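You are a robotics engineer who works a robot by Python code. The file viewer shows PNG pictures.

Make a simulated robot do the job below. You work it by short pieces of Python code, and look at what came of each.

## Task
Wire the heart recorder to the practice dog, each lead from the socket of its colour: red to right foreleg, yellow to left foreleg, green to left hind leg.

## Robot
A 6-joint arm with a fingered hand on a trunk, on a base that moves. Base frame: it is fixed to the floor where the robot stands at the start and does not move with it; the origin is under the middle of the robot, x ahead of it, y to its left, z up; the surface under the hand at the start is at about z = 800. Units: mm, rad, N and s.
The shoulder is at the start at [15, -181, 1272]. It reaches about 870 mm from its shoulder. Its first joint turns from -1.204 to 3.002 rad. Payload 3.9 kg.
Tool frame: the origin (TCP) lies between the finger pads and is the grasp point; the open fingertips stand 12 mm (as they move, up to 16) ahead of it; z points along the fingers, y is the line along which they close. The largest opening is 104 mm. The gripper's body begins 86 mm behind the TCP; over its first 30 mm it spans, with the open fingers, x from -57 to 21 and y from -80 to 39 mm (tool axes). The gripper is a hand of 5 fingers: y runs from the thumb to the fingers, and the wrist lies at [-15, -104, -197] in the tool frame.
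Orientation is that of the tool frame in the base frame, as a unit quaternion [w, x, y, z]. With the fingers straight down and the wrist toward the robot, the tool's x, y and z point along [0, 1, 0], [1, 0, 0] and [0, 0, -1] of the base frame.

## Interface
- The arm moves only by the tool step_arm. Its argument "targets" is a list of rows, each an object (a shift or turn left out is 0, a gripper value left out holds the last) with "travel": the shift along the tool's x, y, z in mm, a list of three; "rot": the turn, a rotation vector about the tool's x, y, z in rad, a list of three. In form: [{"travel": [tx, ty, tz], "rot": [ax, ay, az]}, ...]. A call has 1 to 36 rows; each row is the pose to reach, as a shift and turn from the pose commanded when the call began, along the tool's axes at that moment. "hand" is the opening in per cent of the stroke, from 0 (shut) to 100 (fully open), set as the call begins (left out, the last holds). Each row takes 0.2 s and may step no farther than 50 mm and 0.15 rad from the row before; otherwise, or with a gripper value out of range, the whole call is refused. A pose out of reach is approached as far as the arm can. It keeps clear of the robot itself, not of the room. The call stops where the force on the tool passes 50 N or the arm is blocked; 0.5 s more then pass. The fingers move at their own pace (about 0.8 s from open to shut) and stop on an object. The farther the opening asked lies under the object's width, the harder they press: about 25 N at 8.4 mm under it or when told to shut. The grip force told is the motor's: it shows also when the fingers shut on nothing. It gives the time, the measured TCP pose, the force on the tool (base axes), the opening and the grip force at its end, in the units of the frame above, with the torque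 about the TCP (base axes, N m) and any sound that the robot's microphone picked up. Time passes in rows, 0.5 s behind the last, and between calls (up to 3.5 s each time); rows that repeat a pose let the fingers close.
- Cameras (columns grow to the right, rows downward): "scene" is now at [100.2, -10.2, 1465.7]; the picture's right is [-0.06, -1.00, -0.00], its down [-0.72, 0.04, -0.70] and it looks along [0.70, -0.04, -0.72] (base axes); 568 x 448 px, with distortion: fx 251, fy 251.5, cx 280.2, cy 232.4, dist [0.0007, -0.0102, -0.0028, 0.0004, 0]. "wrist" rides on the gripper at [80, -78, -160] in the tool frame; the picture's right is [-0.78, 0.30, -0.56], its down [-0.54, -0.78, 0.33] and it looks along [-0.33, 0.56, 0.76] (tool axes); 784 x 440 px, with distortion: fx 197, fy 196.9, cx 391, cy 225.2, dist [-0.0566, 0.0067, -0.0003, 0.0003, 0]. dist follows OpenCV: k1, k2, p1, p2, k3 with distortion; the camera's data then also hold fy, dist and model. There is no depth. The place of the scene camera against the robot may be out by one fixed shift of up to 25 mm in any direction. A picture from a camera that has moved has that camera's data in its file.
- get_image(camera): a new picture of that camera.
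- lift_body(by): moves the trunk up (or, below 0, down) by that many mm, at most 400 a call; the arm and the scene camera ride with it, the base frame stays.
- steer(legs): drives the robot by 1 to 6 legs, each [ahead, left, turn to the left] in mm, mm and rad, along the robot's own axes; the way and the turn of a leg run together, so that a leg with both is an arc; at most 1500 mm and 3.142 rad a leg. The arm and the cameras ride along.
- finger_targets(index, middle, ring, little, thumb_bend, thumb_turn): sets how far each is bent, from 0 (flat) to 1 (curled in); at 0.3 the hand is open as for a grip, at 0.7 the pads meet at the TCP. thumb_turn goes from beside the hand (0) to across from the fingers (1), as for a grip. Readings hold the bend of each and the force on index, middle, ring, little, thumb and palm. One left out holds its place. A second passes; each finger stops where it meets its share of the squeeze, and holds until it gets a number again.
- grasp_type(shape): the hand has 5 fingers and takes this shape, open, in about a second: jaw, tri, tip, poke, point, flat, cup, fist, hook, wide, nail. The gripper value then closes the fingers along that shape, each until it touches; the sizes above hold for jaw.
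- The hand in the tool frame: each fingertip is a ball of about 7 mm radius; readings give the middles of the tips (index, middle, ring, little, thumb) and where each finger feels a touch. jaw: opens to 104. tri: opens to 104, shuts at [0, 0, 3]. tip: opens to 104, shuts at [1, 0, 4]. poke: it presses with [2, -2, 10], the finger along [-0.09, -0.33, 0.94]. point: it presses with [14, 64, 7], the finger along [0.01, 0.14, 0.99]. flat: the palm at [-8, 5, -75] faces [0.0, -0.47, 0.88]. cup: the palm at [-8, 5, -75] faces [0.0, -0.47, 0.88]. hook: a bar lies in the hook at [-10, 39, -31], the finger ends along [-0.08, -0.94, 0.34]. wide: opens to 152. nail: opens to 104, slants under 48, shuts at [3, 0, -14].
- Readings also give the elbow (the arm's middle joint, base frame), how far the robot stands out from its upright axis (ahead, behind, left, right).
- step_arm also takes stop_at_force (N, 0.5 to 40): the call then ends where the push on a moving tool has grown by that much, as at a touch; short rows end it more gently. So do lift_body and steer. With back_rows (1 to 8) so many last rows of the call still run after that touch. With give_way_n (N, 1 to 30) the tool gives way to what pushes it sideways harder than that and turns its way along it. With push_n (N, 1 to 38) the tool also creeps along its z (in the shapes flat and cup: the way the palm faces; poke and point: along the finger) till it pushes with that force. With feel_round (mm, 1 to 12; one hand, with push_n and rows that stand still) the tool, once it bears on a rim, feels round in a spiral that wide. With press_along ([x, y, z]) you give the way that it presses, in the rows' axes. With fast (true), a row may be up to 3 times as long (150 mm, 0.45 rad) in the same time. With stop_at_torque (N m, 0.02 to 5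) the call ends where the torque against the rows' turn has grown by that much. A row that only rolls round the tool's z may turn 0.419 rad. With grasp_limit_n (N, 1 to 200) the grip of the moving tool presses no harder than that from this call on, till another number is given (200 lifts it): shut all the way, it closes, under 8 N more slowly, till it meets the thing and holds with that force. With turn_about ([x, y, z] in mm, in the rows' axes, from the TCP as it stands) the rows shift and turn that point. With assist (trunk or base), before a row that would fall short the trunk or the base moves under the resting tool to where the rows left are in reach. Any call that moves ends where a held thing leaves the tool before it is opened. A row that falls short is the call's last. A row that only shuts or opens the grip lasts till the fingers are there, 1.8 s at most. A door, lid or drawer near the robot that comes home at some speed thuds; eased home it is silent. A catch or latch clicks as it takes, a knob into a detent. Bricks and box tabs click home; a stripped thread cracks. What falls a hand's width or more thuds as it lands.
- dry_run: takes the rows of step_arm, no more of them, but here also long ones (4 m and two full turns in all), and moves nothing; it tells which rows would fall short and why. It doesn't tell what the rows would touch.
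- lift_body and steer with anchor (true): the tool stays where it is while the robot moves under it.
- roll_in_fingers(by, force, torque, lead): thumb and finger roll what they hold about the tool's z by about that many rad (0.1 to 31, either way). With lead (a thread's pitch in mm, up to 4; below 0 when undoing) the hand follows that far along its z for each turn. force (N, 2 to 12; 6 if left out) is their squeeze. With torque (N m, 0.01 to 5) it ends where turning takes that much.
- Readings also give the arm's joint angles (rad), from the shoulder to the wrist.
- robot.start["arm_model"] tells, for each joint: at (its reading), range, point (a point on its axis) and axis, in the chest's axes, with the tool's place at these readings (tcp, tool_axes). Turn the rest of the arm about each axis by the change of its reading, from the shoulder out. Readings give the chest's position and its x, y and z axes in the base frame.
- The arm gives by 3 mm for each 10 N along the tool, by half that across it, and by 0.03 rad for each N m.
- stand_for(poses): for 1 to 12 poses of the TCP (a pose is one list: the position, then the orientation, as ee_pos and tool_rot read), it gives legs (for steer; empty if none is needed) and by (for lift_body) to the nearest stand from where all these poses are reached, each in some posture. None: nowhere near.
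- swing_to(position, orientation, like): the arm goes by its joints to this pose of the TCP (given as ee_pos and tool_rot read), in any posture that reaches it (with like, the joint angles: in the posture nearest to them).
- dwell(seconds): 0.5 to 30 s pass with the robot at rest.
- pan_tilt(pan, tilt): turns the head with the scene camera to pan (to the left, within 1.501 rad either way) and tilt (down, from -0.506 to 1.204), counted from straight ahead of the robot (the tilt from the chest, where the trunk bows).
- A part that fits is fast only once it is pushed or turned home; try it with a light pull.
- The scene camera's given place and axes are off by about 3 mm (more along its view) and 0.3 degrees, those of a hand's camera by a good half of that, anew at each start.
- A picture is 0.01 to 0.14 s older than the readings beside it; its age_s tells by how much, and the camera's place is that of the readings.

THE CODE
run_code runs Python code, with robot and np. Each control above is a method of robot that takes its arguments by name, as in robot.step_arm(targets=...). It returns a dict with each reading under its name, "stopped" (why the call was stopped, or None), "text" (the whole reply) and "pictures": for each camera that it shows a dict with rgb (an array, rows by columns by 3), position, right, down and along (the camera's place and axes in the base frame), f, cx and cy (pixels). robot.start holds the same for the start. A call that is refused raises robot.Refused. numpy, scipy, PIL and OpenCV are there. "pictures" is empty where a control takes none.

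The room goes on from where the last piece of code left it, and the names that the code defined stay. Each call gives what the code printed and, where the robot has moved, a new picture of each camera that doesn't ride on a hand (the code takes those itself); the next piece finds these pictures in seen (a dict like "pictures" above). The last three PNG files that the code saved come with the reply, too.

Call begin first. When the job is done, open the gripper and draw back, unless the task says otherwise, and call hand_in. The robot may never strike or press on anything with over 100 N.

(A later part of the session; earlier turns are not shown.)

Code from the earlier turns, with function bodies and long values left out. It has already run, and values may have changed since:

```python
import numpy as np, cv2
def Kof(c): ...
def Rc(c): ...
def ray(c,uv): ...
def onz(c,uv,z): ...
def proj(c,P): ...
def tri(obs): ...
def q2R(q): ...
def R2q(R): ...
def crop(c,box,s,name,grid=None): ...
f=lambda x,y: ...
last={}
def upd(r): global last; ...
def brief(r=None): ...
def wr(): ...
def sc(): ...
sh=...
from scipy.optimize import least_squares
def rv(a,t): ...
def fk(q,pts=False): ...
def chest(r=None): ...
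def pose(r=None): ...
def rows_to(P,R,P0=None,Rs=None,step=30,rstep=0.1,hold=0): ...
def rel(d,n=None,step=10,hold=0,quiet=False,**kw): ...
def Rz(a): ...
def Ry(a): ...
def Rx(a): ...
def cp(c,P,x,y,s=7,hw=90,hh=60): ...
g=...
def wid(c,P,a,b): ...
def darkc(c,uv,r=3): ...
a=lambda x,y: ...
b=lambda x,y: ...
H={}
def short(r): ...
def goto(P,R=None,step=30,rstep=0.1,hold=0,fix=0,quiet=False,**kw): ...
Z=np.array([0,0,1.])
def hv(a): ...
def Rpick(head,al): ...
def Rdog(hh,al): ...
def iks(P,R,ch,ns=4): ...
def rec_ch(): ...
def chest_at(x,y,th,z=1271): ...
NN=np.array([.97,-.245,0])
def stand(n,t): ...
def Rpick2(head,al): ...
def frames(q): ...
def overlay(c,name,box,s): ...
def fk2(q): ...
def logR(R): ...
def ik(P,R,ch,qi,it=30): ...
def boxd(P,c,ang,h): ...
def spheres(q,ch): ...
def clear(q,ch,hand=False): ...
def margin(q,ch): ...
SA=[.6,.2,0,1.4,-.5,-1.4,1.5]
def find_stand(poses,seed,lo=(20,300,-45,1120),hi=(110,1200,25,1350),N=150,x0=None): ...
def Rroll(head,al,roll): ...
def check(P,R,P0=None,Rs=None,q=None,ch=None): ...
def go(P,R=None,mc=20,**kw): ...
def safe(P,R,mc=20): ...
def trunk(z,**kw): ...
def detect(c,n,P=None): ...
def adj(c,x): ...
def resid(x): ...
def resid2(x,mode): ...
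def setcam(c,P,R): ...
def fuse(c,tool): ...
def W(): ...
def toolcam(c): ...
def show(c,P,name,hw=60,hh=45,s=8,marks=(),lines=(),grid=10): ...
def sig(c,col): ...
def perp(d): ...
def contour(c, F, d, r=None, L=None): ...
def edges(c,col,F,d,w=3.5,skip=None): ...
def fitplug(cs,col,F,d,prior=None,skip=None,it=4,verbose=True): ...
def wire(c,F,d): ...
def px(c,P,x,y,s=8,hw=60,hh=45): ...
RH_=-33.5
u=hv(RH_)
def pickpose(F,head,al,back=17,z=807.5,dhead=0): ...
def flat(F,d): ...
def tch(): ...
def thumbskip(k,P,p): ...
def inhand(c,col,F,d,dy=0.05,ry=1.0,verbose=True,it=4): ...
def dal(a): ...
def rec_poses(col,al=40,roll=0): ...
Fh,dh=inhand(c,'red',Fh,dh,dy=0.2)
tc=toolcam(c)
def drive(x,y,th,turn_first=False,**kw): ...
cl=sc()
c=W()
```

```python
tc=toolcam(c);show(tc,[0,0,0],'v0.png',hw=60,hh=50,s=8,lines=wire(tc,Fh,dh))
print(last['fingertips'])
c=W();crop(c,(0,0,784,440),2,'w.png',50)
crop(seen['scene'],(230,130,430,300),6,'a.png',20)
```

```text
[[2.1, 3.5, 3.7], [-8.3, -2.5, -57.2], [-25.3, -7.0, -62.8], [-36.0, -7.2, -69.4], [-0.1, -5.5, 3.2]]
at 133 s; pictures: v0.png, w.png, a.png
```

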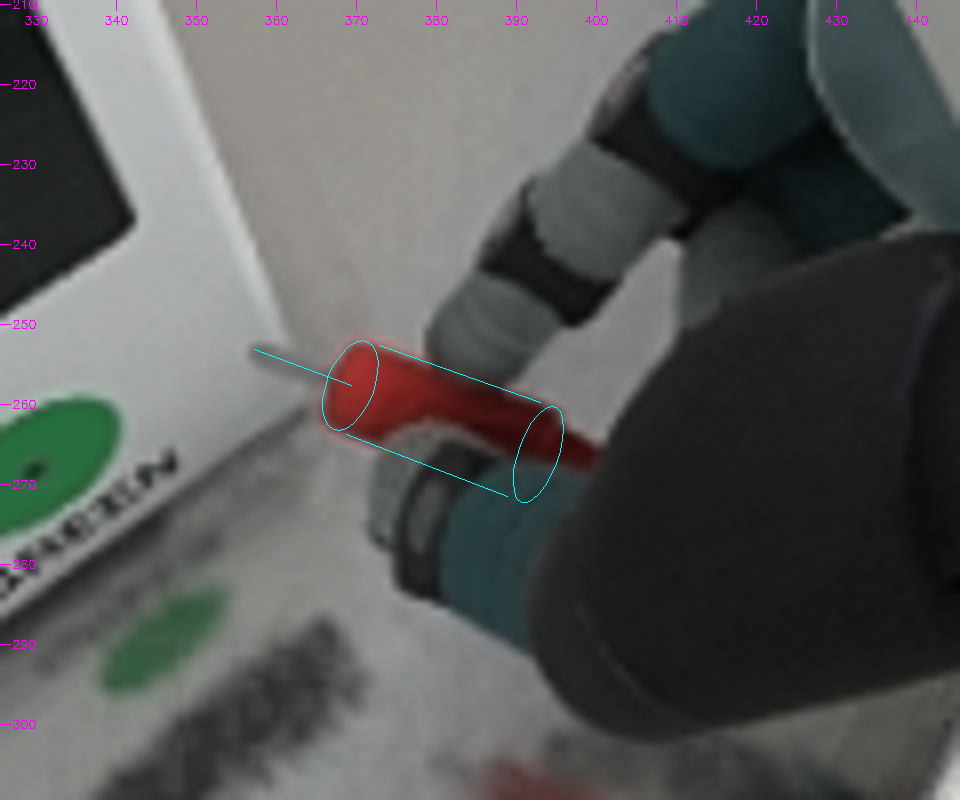

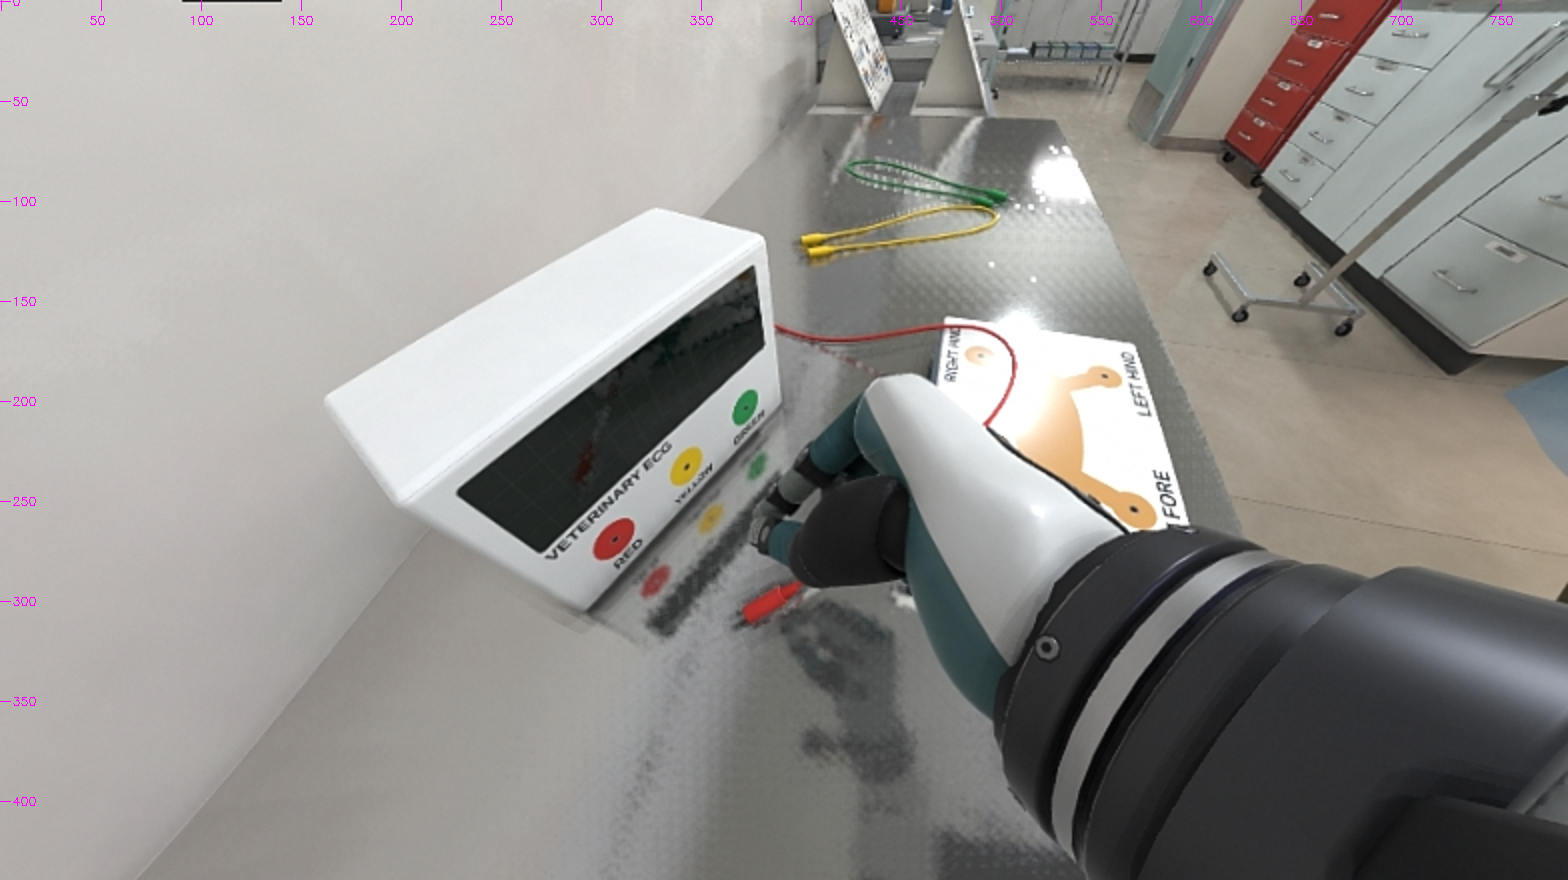

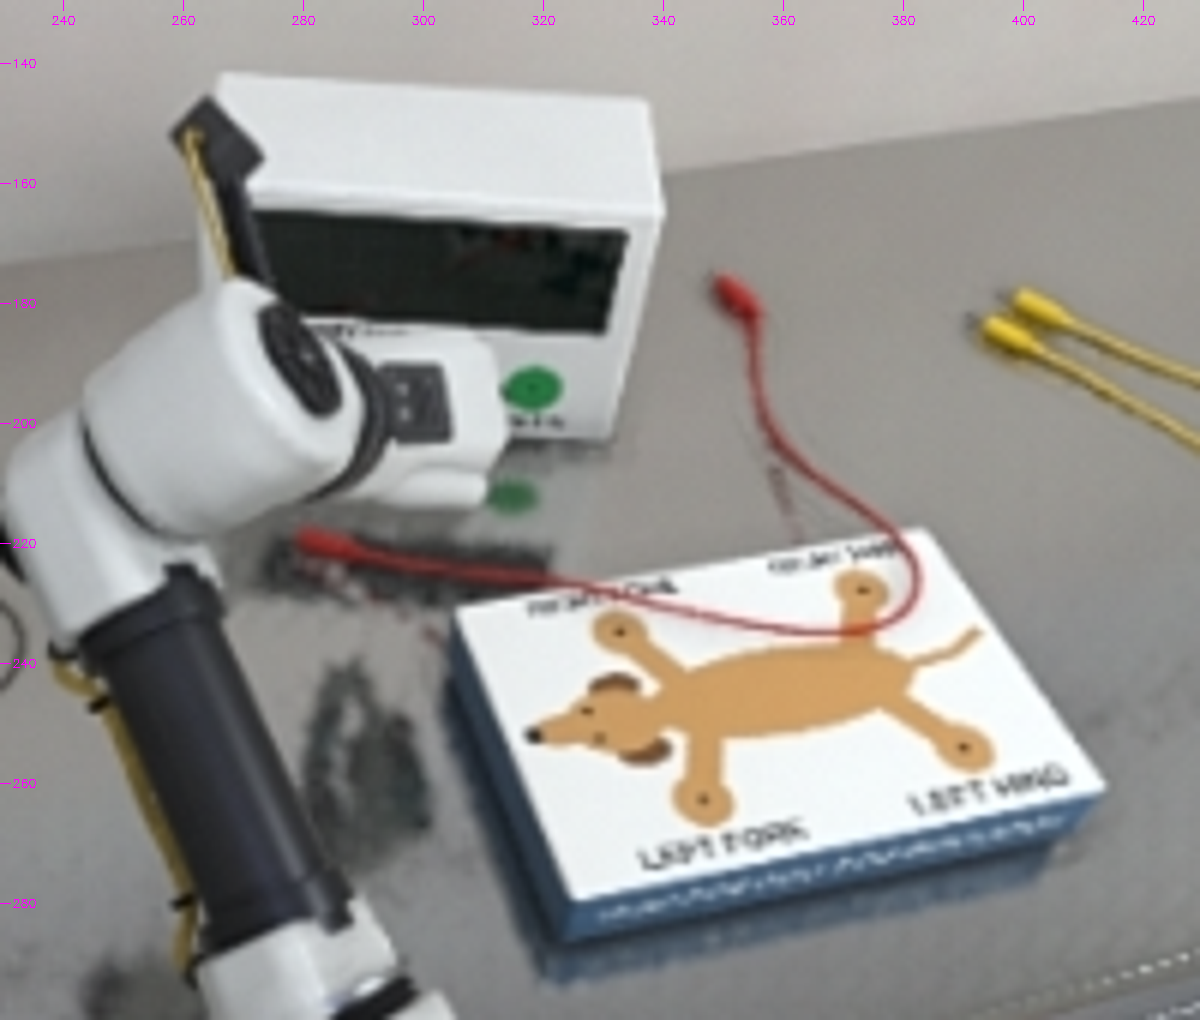

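```python
Fq=onz(c,(745/2,615/2),808);Bq=onz(c,(785/2,593/2),812);print(Fq,Bq)
upd(robot.step_arm(targets=[{}]*4,hand=30))
cA=c
drive(*stand(78,1100),3,anchor=True)
RV=[cA]
for P,R in [([850,600,900],Rpick(20,35)),([870,625,880],Rpick(50,35)),([880,600,890],Rpick(80,20))]:
    ok,t=safe(P,R)
    if not ok: print(t);continue
    goto(P,R,hold=3,quiet=True);RV.append(W())
for i,c in enumerate(RV[1:]): show(c,Fq,f'v{i}.png')
```

```text
[903.68 644.79 808.  ] [877.414 631.017 812.   ]
t 137.9 stop: None pos [878.6, 623.8, 905.0] x [ 0.741 -0.204  0.64 ] z [ 0.62  -0.158 -0.768] F [-0.7, 0.3, 0.1] T [0.01, 0.02, -0.03] open 28.5 gf 0.1 ff [0.1, 0.0, 0.1, 0.0, 0.0, 0.0] q [0.353, 0.276, 0.0, 1.756, -0.541, -1.611, 1.953]
base [348.3, 1046.3, 0.052] n 82 [535.0, 297.0, 284.0, 492.0]
at 145 s; pictures: scene, v0.png, v1.png, v2.png
```

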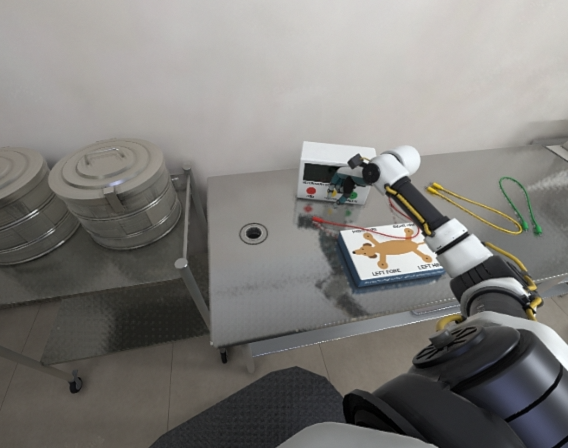

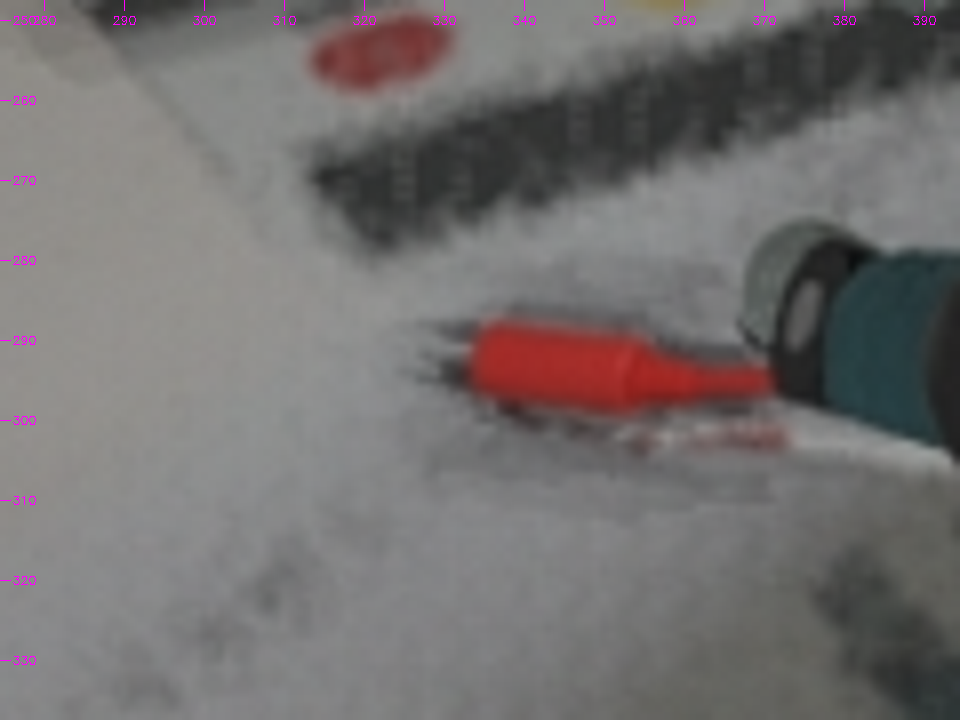

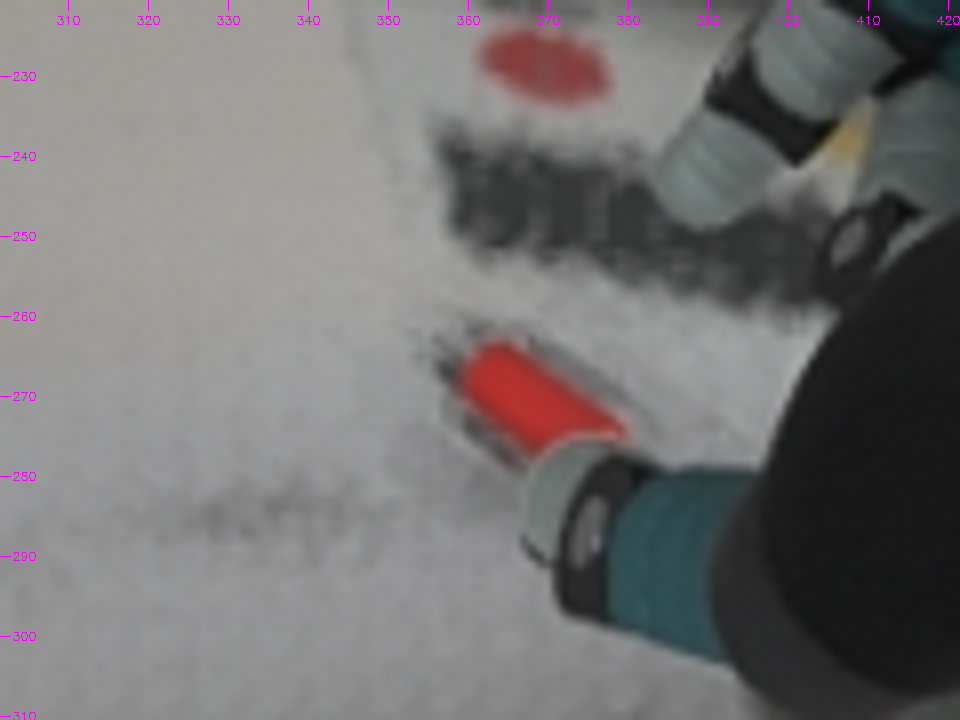

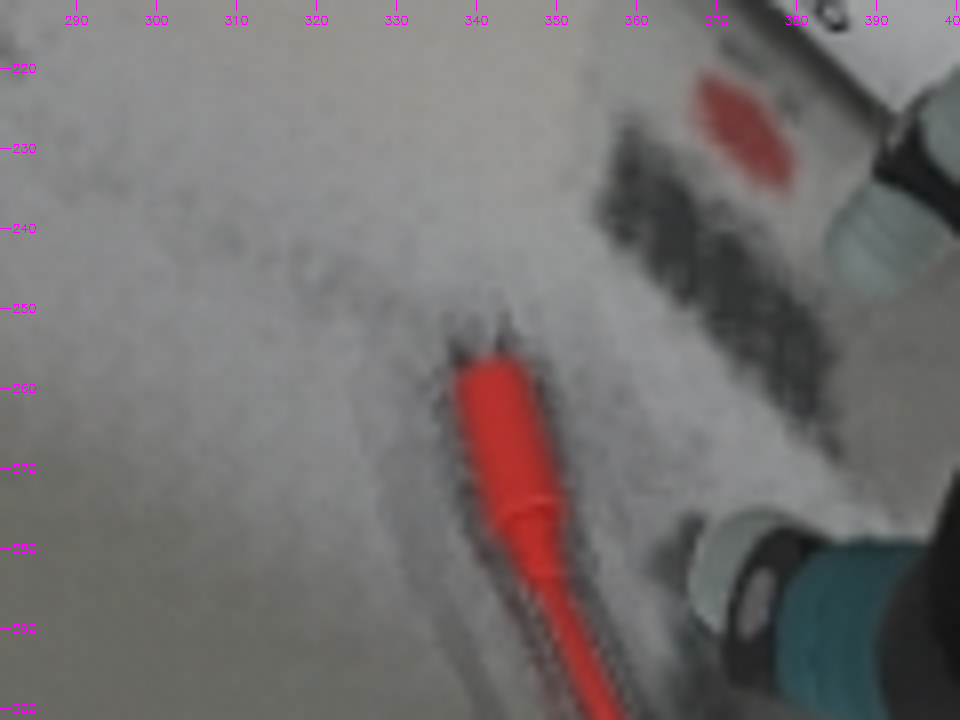

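```python
F0,e=tri([(RV[1],px(RV[1],Fq,480,356)),(RV[3],px(RV[3],Fq,488,375)),(RV[2],px(RV[2],Fq,487,367))]);B0,e2=tri([(RV[1],px(RV[1],Fq,637,374)),(RV[3],px(RV[3],Fq,529,519))]);print(F0,e,B0,e2)
F,d=fitplug([RV[0],RV[1],RV[3]],'red',F0,F0-B0)
show(RV[1],Fq,'v0.png',lines=wire(RV[1],F,d));show(RV[3],Fq,'v1.png',lines=wire(RV[3],F,d))
for cc in RV:
    print([(n,(detect(cc,n)-proj(cc,H[n])[0]).round(1)) for n in('red','yellow')])
crop(RV[3],(0,0,784,440),2,'w.png',50)
```

```text
[903.615 644.214 806.84 ] [1.18, 0.85, 0.33] [877.646 631.688 818.682] [0.48, 0.48]
fit F [902.205 642.983 805.577] d [ 0.79   0.325 -0.52 ] head 22.4 elev -31.3 n [25, 25, 25] rms 0.22 bias -0.30
[('red', array([-1.2,  0.7])), ('yellow', array([-0.7,  0.5]))]
[('red', array([-0.9, -0.2])), ('yellow', array([-0.6, -0.2]))]
[('red', array([-1.1,  0.1])), ('yellow', array([-0.6,  2.1]))]
[('red', array([-0.4, -0.2])), ('yellow', array([-4.2, -4.6]))]
at 145 s; pictures: v0.png, v1.png, w.png
```

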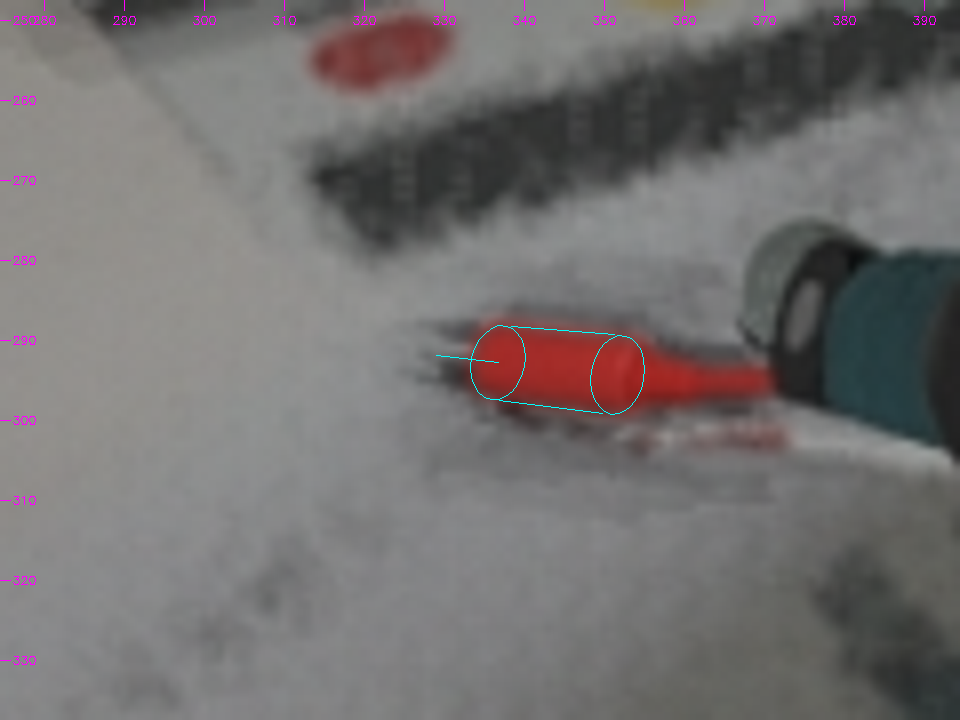

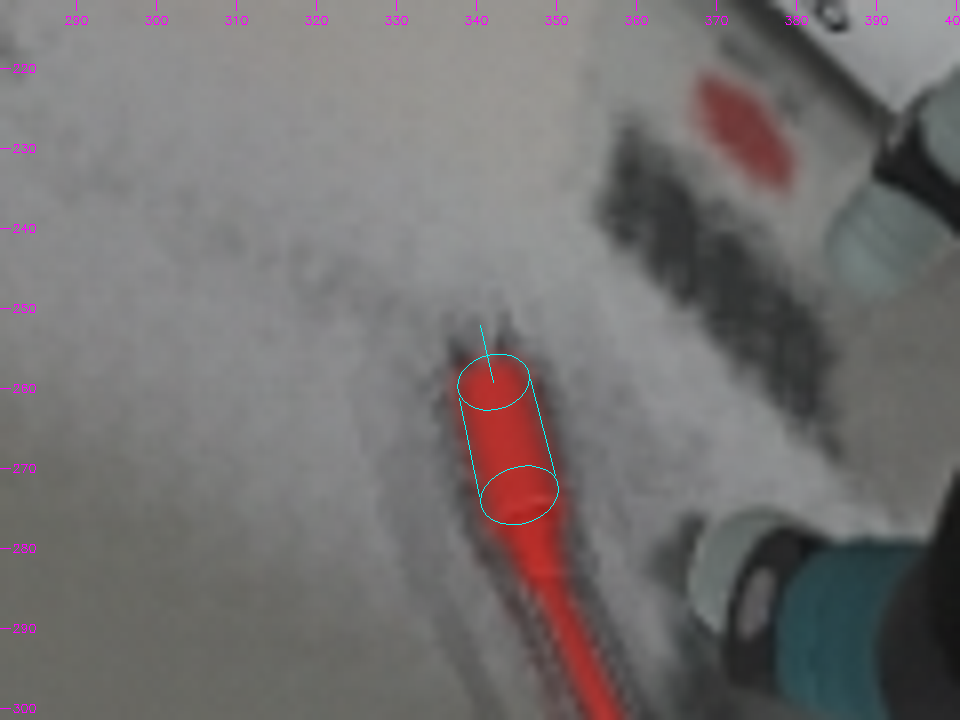

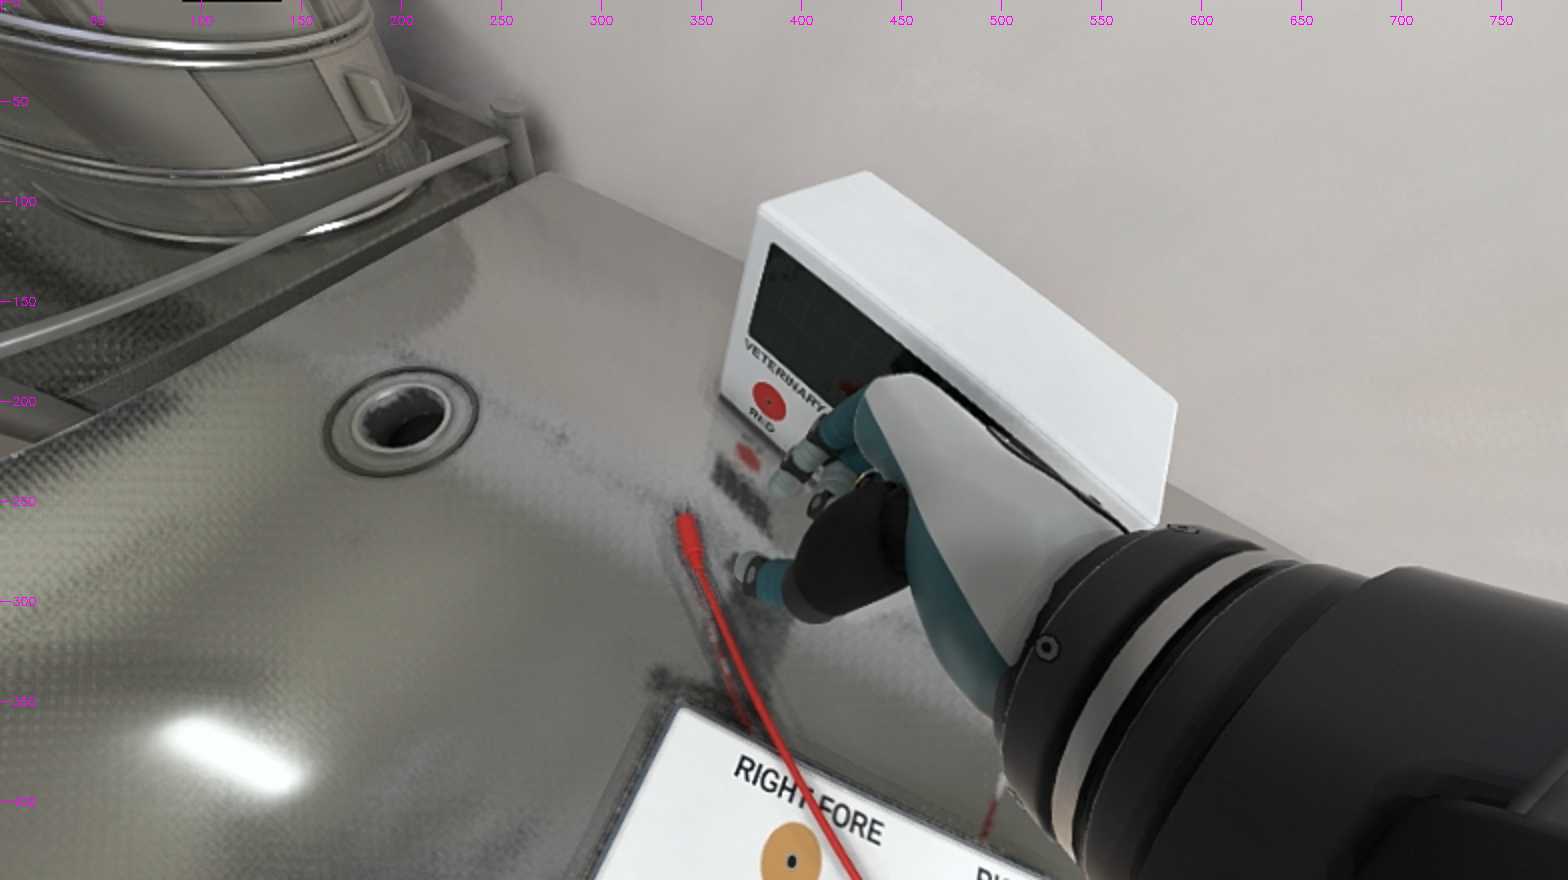

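```python
def d3(head,el): return np.cos(np.radians(el))*hv(head)+np.sin(np.radians(el))*Z
def Rplug(d,al):
    head=np.degrees(np.arctan2(d[1],d[0]));el=np.degrees(np.arcsin(d[2]));return Rpick(head,al+el)
F,d=fitplug([RV[0],RV[1],RV[3]],'red',F0,F0-B0,prior=lambda F,d:[((F+14*d)[2]-802)/0.3]+list((F-28*d-B0)/1.0))
R=Rplug(d,37);C=F-16*d;MID=np.array([0.3,-0.4,3.2]);P=C-R@MID
go(P+[0,0,40]-10*d,R,quiet=True)
go(P+[0,0,14],R,hold=3,quiet=True,step=10)
c=W();show(c,C,'v0.png',lines=wire(c,F,d))
go(P,R,hold=2,step=3,fix=2)
cpre=W();show(cpre,C,'v1.png',lines=wire(cpre,F,d))
print('mid-C',cpre['tool'][0]+cpre['tool'][1]@MID-C)
```

```text
fit F [902.192 643.423 807.366] d [ 0.835  0.383 -0.395] head 24.6 elev -23.2 n [25, 25, 25] rms 0.25 bias -0.30
t 152.1 stop: None pos [889.0, 637.0, 816.1] x [0.882 0.405 0.241] z [ 0.221  0.097 -0.971] F [-0.2, 0.1, -0.4] T [-0.01, -0.03, 0.01] open 28.5 gf 0.1 ff [0.1, 0.1, 0.0, 0.0, 0.1, 0.1] q [0.333, 0.375, 0.0, 1.632, -0.148, -1.447, 1.239]
    ['mean force: [-0.23, 0.13, 0.19]', "joints allow a turn about the tool's z of: [1.222, -2.967]"]
mid-C [ 1.036 -0.455 -0.405]
at 152 s; pictures: scene, v0.png, v1.png
```

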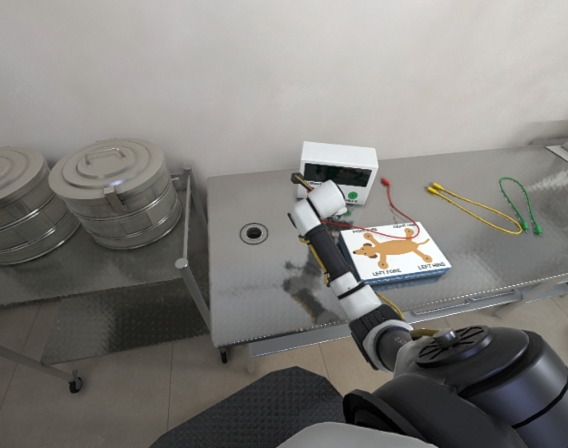

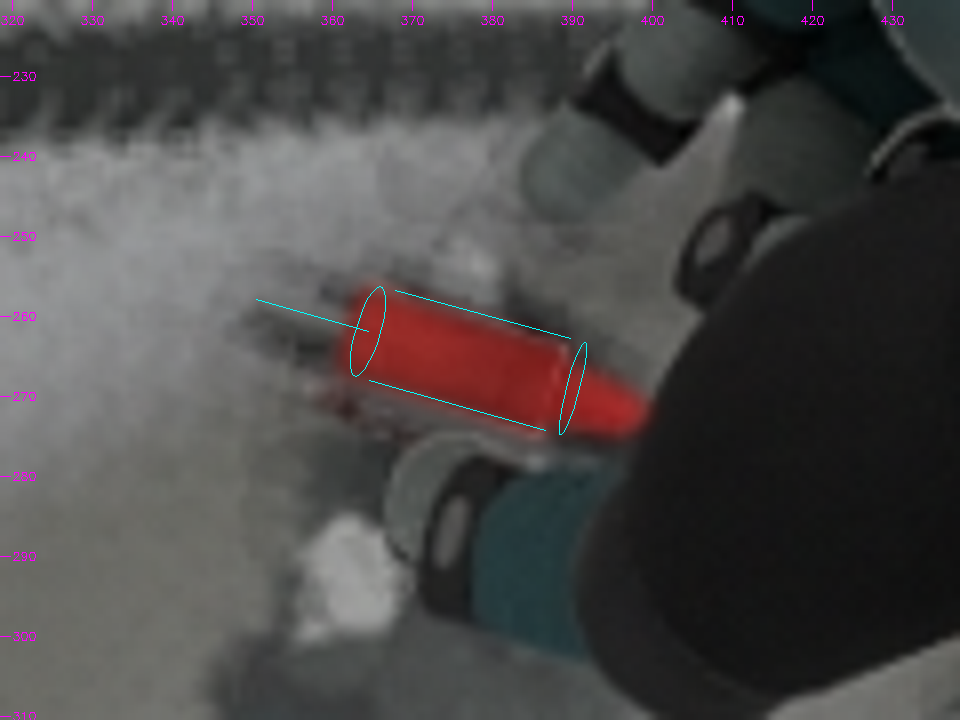

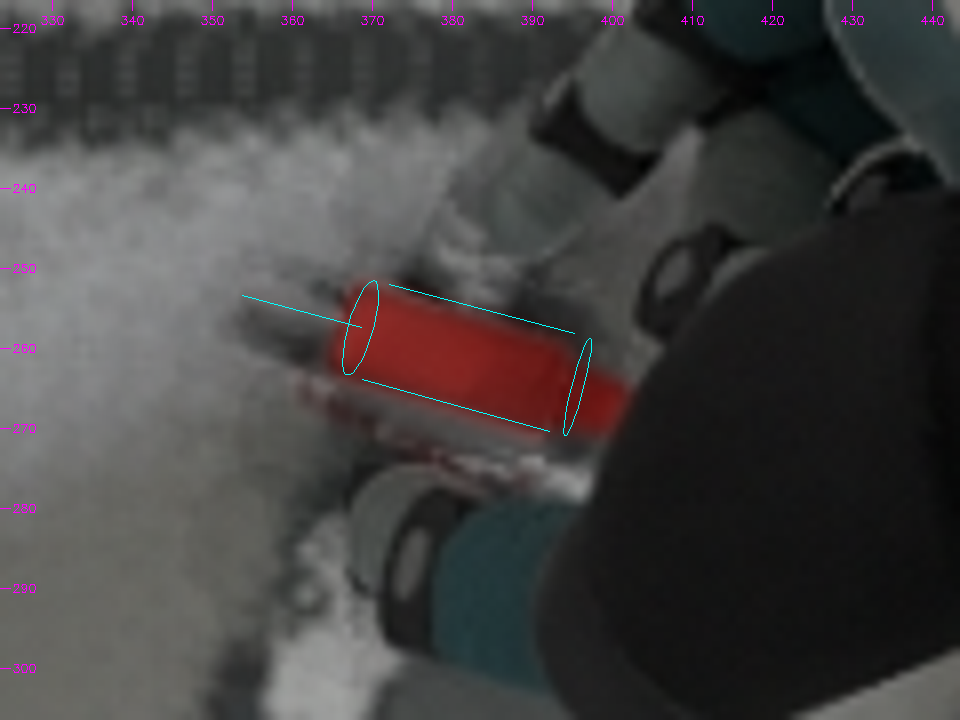

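```python
F2,d2=fitplug([RV[0],RV[1],RV[3],c,cpre],'red',F,d,prior=lambda F,d:[((F+14*d)[2]-802)/1.0])
F3,d3_=fitplug([c,cpre],'red',F,d,prior=lambda F,d:[((F+14*d)[2]-802)/0.3,(d[2]+0.39)/0.03])
Pt,Rt=cpre['tool'];print('in tool',Rt.T@(F2-Pt),Rt.T@d2,Rt.T@(F3-Pt),Rt.T@d3_)
def mon():
    t=last.get('touch') or [None]*5;f=last['fingertips']
    print('t',last['t'],'open',last['opening'],'gf',last['grasp_force'],'ff',last['finger forces'][0],last['finger forces'][4],'I',f[0],t[0],'T',f[4],t[4],last['stopped'] or '')
upd(robot.step_arm(targets=[{}]*8,hand=0,grasp_limit_n=12));mon()
upd(robot.step_arm(targets=[{}]*6,hand=0,grasp_limit_n=20));mon()
rel([0,0,8],step=4,hold=2,quiet=True);mon()
cg=[W()]
for i in range(6):
    upd(robot.dwell(seconds=5));mon()
cg.append(W())
for i in(0,1): show(toolcam(cg[i]),[0,0,0],f'v{i}.png',hw=45,hh=35,s=10)
```

```text
fit F [903.398 643.168 804.262] d [ 0.858  0.396 -0.327] head 24.8 elev -19.1 n [25, 25, 25, 22, 22] rms 0.27 bias -0.22
fit F [903.154 644.367 807.252] d [ 0.852  0.36  -0.379] head 22.9 elev -22.3 n [22, 22] rms 0.14 bias -0.33
in tool [12.625 -0.538 15.549] [ 0.838 -0.004  0.546] [13.616 -1.723 12.711] [0.806 0.026 0.591]
t 154.9 open 6.8 gf 12.8 ff 10.0 10.6 I [2.6, 9.2, 4.3] [2.4, 5.6, 4.2] T [1.1, -10.9, 2.7] [1.6, -6.6, 3.9] 
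t 156.2 open 5.5 gf 20.2 ff 16.6 17.3 I [0.8, 9.4, 4.3] [1.4, 4.6, 5.3] T [0.6, -11.0, 2.3] [-0.1, -6.7, 3.8] 
t 157.3 open 5.5 gf 19.6 ff 16.5 16.9 I [0.8, 9.4, 4.3] [1.4, 4.5, 4.6] T [0.6, -11.0, 2.3] [0.2, -6.2, 3.3] 
t 162.3 open 5.4 gf 19.7 ff 16.2 16.8 I [1.0, 8.3, 3.9] [1.0, 5.7, 5.0] T [-0.5, -11.0, 1.6] [0.4, -5.7, 4.8] 
t 167.3 open 5.4 gf 19.7 ff 16.2 16.8 I [1.0, 8.3, 3.9] [0.8, 5.0, 5.2] T [-0.5, -11.0, 1.6] [-0.7, -5.9, 3.6] 
t 172.3 open 5.4 gf 19.8 ff 16.2 16.8 I [1.0, 8.3, 3.9] [0.4, 4.6, 5.7] T [-0.5, -11.0, 1.6] [0.3, -5.2, 4.3] 
t 177.3 open 5.4 gf 20.2 ff 16.2 16.8 I [1.0, 8.3, 3.9] [1.3, 5.2, 4.8] T [-0.5, -11.0, 1.6] [0.2, -5.6, 4.3] 
t 182.3 open 5.4 gf 20.3 ff 16.1 16.6 I [1.0, 8.3, 3.9] [0.5, 5.4, 4.7] T [0.4, -10.5, 2.4] [-1.0, -6.0, 4.2] 
t 187.3 open 5.4 gf 20.3 ff 16.3 16.8 I [1.0, 8.3, 3.9] [1.1, 3.7, 5.2] T [0.4, -10.5, 2.4] [0.0, -5.6, 4.6]
at 187 s; pictures: scene, v0.png, v1.png
```

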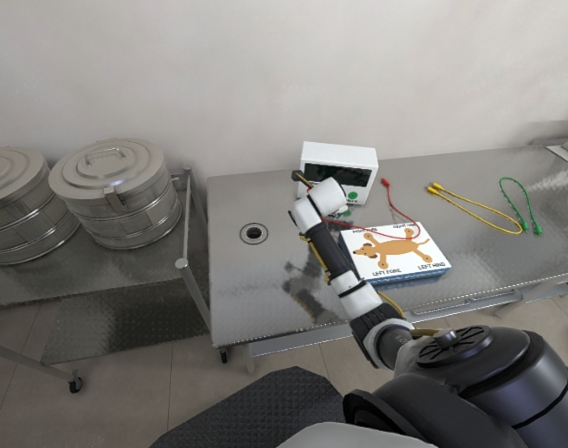

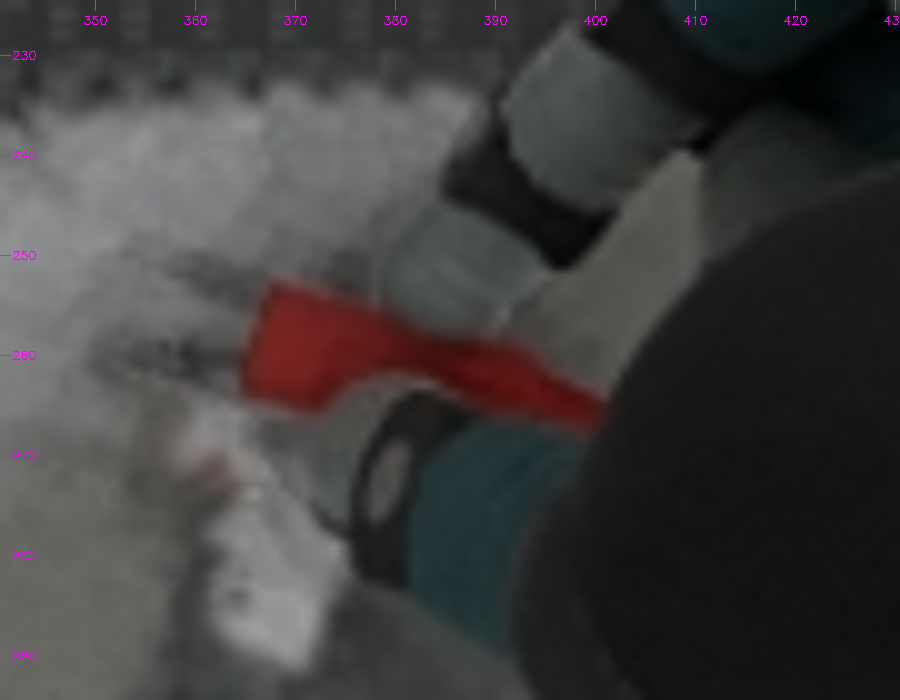

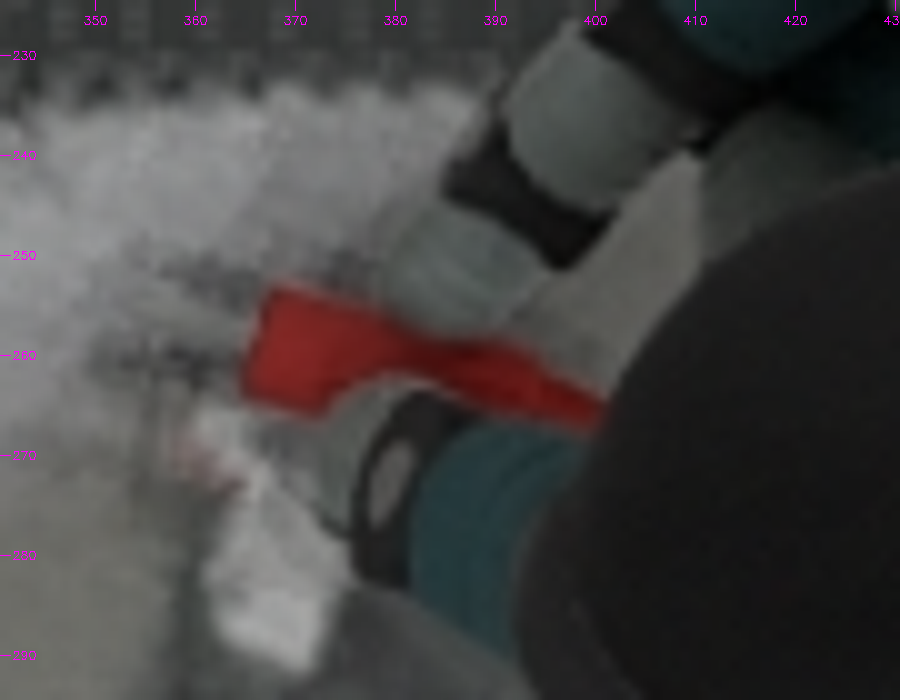

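```python
def inhand(c,col,F,d,al0=None,sal=3.,syaw=2.5,sy=0.7,sn=1.0,n0=0.5,verbose=True,it=4):
    tc=toolcam(c);t=c['tips'];mid=np.array([0.6,-0.6,3.2]);cy=-0.5
    def pr(F,d):
        Q=F+d*((mid-F)@d);n=np.cross(d,[0,1,0])
        r=[(Q[1]-cy)/sy,((Q-mid)@n-n0)/sn,np.degrees(d[1])/syaw]
        if al0 is not None: r.append((np.degrees(np.arctan2(d[2],d[0]))-al0)/sal)
        return r
    th=np.array([0.4,-10.8,2.2]);ix=np.array([1,9,4.])
    def skip(k,P,p):
        return np.linalg.norm(p-proj(tc,th)[0])<11.5 or np.linalg.norm(p-proj(tc,th+[-2,-6,-10])[0])<13.5 or np.linalg.norm(p-proj(tc,ix)[0])<9
    F,d=fitplug([tc],col,F,d,prior=pr,skip=skip,verbose=False,it=it)
    Q=F+d*((mid-F)@d)
    if verbose: print('inhand F',F,'d',d,'alpha %.1f yaw %.1f'%(np.degrees(np.arctan2(d[2],d[0])),np.degrees(np.arcsin(d[1]))),'back %.1f'%((F-mid)@d),'off',Q-mid,'n',len(edges(tc,col,F,d,skip=skip)))
    return F,d
Fh,dh=inhand(cg[1],'red',[13.3,-.8,13.5],dal(35.5),al0=35.5)
def align(R,dh,w):
    a=R@dh;ax=np.cross(a,w);s_=np.linalg.norm(ax)
    return R if s_<1e-9 else rv(ax,np.arctan2(s_,a@w))@R
def plugpose(tip,R,Fh,dh): return tip-R@(Fh+16*dh)
Rrec=align(Rroll(RH_,35,10),dh,u)
Pa=plugpose(H['red']-25*u,Rrec,Fh,dh)
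print(safe(Pa,Rrec),check(Pa+45*u,Rrec))
go([905,640,838],Rpick(-5,25),step=10,rstep=0.06,quiet=True);mon()
go(Pa,Rrec,step=10,rstep=0.06,hold=2);mon()
c=W();Fh,dh=inhand(c,'red',Fh,dh,al0=35.5)
Pt,Rt=c['tool'];show(c,Pt+Rt@Fh,'w.png',hw=60,hh=45,s=9,lines=wire(c,Pt+Rt@Fh,Rt@dh),marks=[H['red']])
show(toolcam(c),[0,0,0],'v1.png',hw=45,hh=35,s=10)
```

```text
inhand F [12.897 -2.502 13.724] d [0.812 0.002 0.584] alpha 35.7 yaw 0.1 back 16.1 off [-0.792 -1.934  1.108] n 9
(True, "every row is in reach\nfingertips at the last pose, as now bent (base frame): [[936.0, 630.0, 842.0], [900.0, 656.0, 888.0], [887.0, 668.0, 885.0], [877.0, 676.0, 882.0], [946.0, 646.0, 846.0]] | (61, 'dog', 13)") ((50, 'rec', 13), np.float64(2.8536792452507304e-05), array([ 0.76 ,  0.197,  0.   ,  0.991, -0.557, -1.499,  2.338]), np.float64(0.09428788301572322))
t 189.8 open 4.6 gf 8.8 ff 8.1 8.1 I [1.0, 8.3, 3.9] [0.1, 3.9, 5.3] T [1.6, -12.8, 2.6] [-0.3, -8.0, 5.3] 
t 192.4 stop: None pos [936.9, 635.3, 846.6] x [ 0.621 -0.538  0.569] z [ 0.562 -0.2   -0.803] F [-0.4, -0.3, -0.2] T [0.02, -0.03, -0.02] open 4.6 gf 8.6 ff [7.7, 0.0, 0.0, 0.0, 7.7, 0.1] q [0.618, 0.166, 0.0, 1.258, -0.569, -1.63, 2.302]
    ['mean force: [0.16, -0.03, -0.38]', 'touch: [[-0.3, 3.9, 5.6], -, -, -, [-1.3, -8.4, 6.2]]', "joints allow a turn about the tool's z of: [0.873, -5.061]"]
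t 192.4 open 4.6 gf 8.6 ff 7.7 7.7 I [1.0, 8.3, 3.9] [-0.3, 3.9, 5.6] T [0.3, -13.1, 2.6] [-1.3, -8.4, 6.2] 
inhand F [13.14  -3.396 13.524] d [0.82  0.017 0.573] alpha 35.0 yaw 1.0 back 16.1 off [-0.69  -3.067  1.077] n 10
at 192 s; pictures: scene, w.png, v1.png
```

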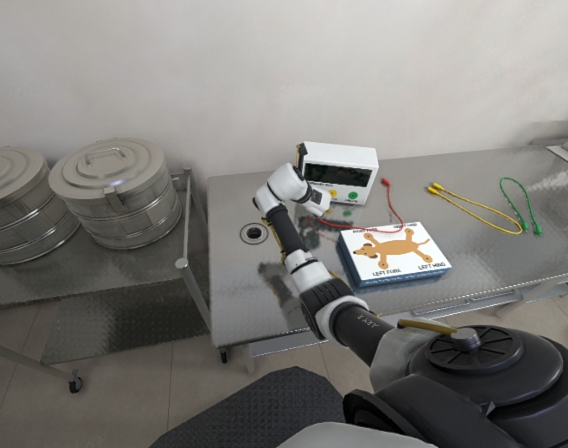

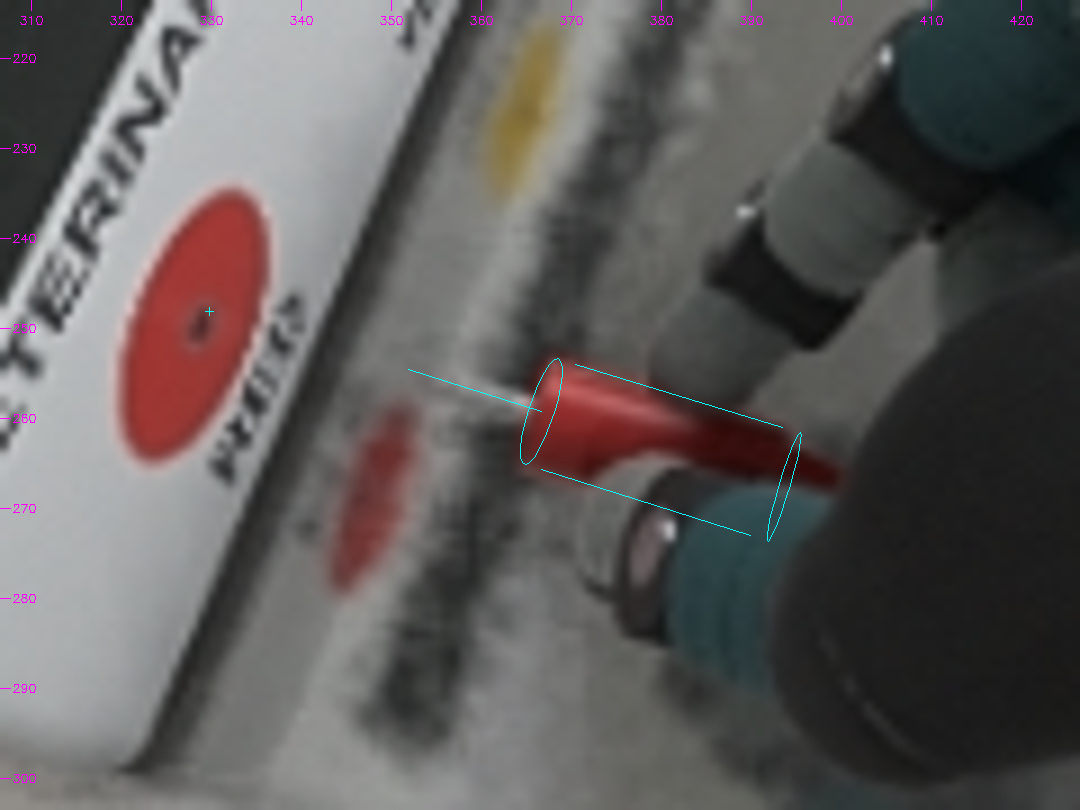

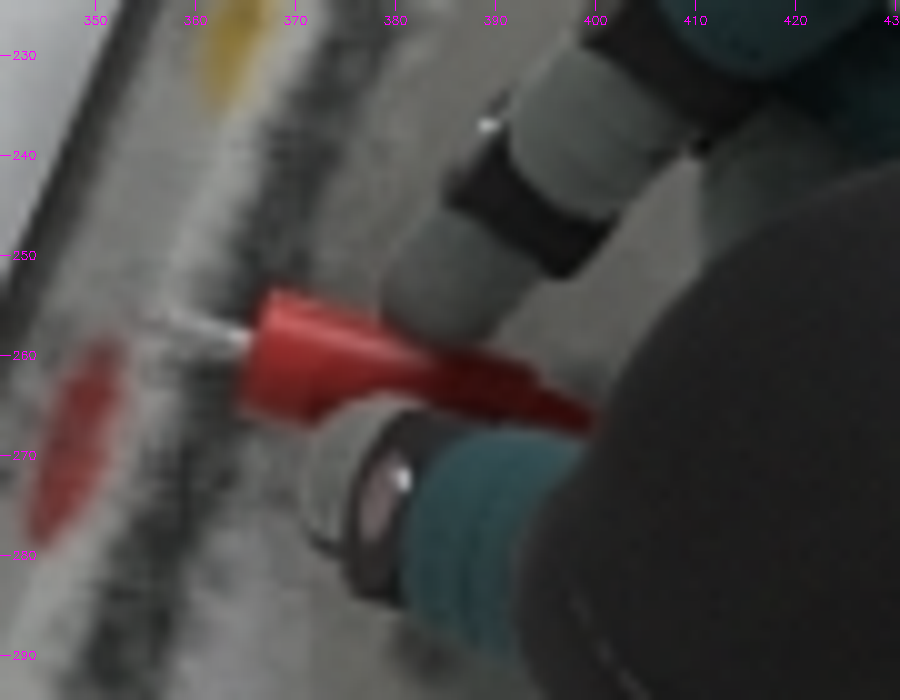

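```python
def shift_fit(obs,sd=2.0):
    def res(x): return np.r_[np.concatenate([(proj(c,H[n]+x)[0]-uv)/0.6 for c,n,uv in obs]),x/sd]
    s_=least_squares(res,np.zeros(3),loss='soft_l1');print('shift',s_.x,'res',(s_.fun[:-3]*.6).round(1));return s_.x
obs=[(cc,'red',detect(cc,'red')) for cc in RV+[c,cpre,cg[1]]]+[(cc,'yellow',detect(cc,'yellow')) for cc in (RV[0],RV[1],c)]+[(RV[3],'RF',detect(RV[3],'RF'))]
sh=shift_fit(obs)
def inhand(c,col,F,d,al0=None,sal=3.,yaw0=0,syaw=2.5,cy=-0.5,sy=0.7,sn=1.0,n0=0.5,verbose=True,it=4):
    tc=toolcam(c);t=c['tips'];mid=np.array([0.6,-0.6,3.2])
    def pr(F,d):
        Q=F+d*((mid-F)@d);n=np.cross(d,[0,1,0])
        r=[(Q[1]-cy)/sy,((Q-mid)@n-n0)/sn,(np.degrees(d[1])-yaw0)/syaw]
        if al0 is not None: r.append((np.degrees(np.arctan2(d[2],d[0]))-al0)/sal)
        return r
    th=t[4];ix=t[0]
    def skip(k,P,p):
        return np.linalg.norm(p-proj(tc,th)[0])<11 or np.linalg.norm(p-proj(tc,th+[-2,-6,-10])[0])<13.5 or np.linalg.norm(p-proj(tc,ix)[0])<8.5
    F,d=fitplug([tc],col,F,d,prior=pr,skip=skip,verbose=False,it=it)
    Q=F+d*((mid-F)@d)
    if verbose: print('inhand F',F,'d',d,'alpha %.1f yaw %.1f'%(np.degrees(np.arctan2(d[2],d[0])),np.degrees(np.arcsin(d[1]))),'back %.1f y %.1f n %.1f'%((F-mid)@d,Q[1],(Q-mid)@np.cross(d,[0,1,0])),'pts',len(edges(tc,col,F,d,skip=skip)))
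    return F,d
Fh,dh=inhand(c,'red',Fh,dh,al0=35,cy=-2,n0=5.3)
Pt,Rt=c['tool'];show(c,Pt+Rt@Fh,'w.png',hw=60,hh=45,s=9,lines=wire(c,Pt+Rt@Fh,Rt@dh),marks=[H['red']+sh])
cs=sc();show(cs,Pt+Rt@Fh,'a.png',hw=30,hh=22,s=16,marks=[H['red']+sh,Pt+Rt@Fh])
```

```text
Traceback (most recent call last):
  File "code37", line 5, in <module>
    obs=[(cc,'red',detect(cc,'red')) for cc in RV+[c,cpre,cg[1]]]+[(cc,'yellow',detect(cc,'yellow')) for cc in (RV[0],RV[1],c)]+[(RV[3],'RF',detect(RV[3],'RF'))]
                                                                                                                                             ~~~~~~^^^^^^^^^^^^
  File "code18", line 13, in detect
    return np.array([u+(wgt*xx).sum()/wgt.sum(),v+(wgt*yy).sum()/wgt.sum()])
                        ~~~^~~
ValueError: operands could not be broadcast together with shapes (18,19) (19,19)
at 192 s; pictures: none, as the robot has not moved
```

```python
obs=[(cc,'red',detect(cc,'red')) for cc in RV+[c,cpre,cg[1]]]+[(cc,'yellow',detect(cc,'yellow')) for cc in (RV[0],RV[1],c)]
sh=shift_fit(obs)
def inhand(c,col,F,d,al0=None,sal=3.,yaw0=0,syaw=2.5,cy=-0.5,sy=0.7,sn=1.0,n0=0.5,verbose=True,it=4):
    tc=toolcam(c);t=c['tips'];mid=np.array([0.6,-0.6,3.2])
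    def pr(F,d):
        Q=F+d*((mid-F)@d);n=np.cross(d,[0,1,0])
        r=[(Q[1]-cy)/sy,((Q-mid)@n-n0)/sn,(np.degrees(d[1])-yaw0)/syaw]
        if al0 is not None: r.append((np.degrees(np.arctan2(d[2],d[0]))-al0)/sal)
        return r
    th=t[4];ix=t[0]
    def skip(k,P,p):
        return np.linalg.norm(p-proj(tc,th)[0])<11 or np.linalg.norm(p-proj(tc,th+[-2,-6,-10])[0])<13.5 or np.linalg.norm(p-proj(tc,ix)[0])<8.5
    F,d=fitplug([tc],col,F,d,prior=pr,skip=skip,verbose=False,it=it)
    Q=F+d*((mid-F)@d)
    if verbose: print('inhand F',F,'d',d,'alpha %.1f yaw %.1f'%(np.degrees(np.arctan2(d[2],d[0])),np.degrees(np.arcsin(d[1]))),'back %.1f y %.1f n %.1f'%((F-mid)@d,Q[1],(Q-mid)@np.cross(d,[0,1,0])),'pts',len(edges(tc,col,F,d,skip=skip)))
    return F,d
Fh,dh=inhand(c,'red',Fh,dh,al0=35,cy=-2,n0=5.3)
Pt,Rt=c['tool'];show(c,Pt+Rt@Fh,'w.png',hw=60,hh=45,s=9,lines=wire(c,Pt+Rt@Fh,Rt@dh),marks=[H['red']+sh])
cs=sc();show(cs,Pt+Rt@Fh,'a.png',hw=30,hh=22,s=16,marks=[H['red']+sh,Pt+Rt@Fh])
```

```text
shift [ 1.01   1.097 -0.306] res [ 0.4  0.2 -0.1  0.4  0.2 -0.2 -0.2 -0.4 -0.3 -0.6  0.6  0.2  0.1 -0.2 -0.   0.3 -0.4  0.4 -0.2  0.1]
inhand F [11.688 -1.782 17.268] d [0.823 0.012 0.568] alpha 34.6 yaw 0.7 back 17.1 y -2.0 n 5.3 pts 11
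at 192 s; pictures: w.png, a.png
```

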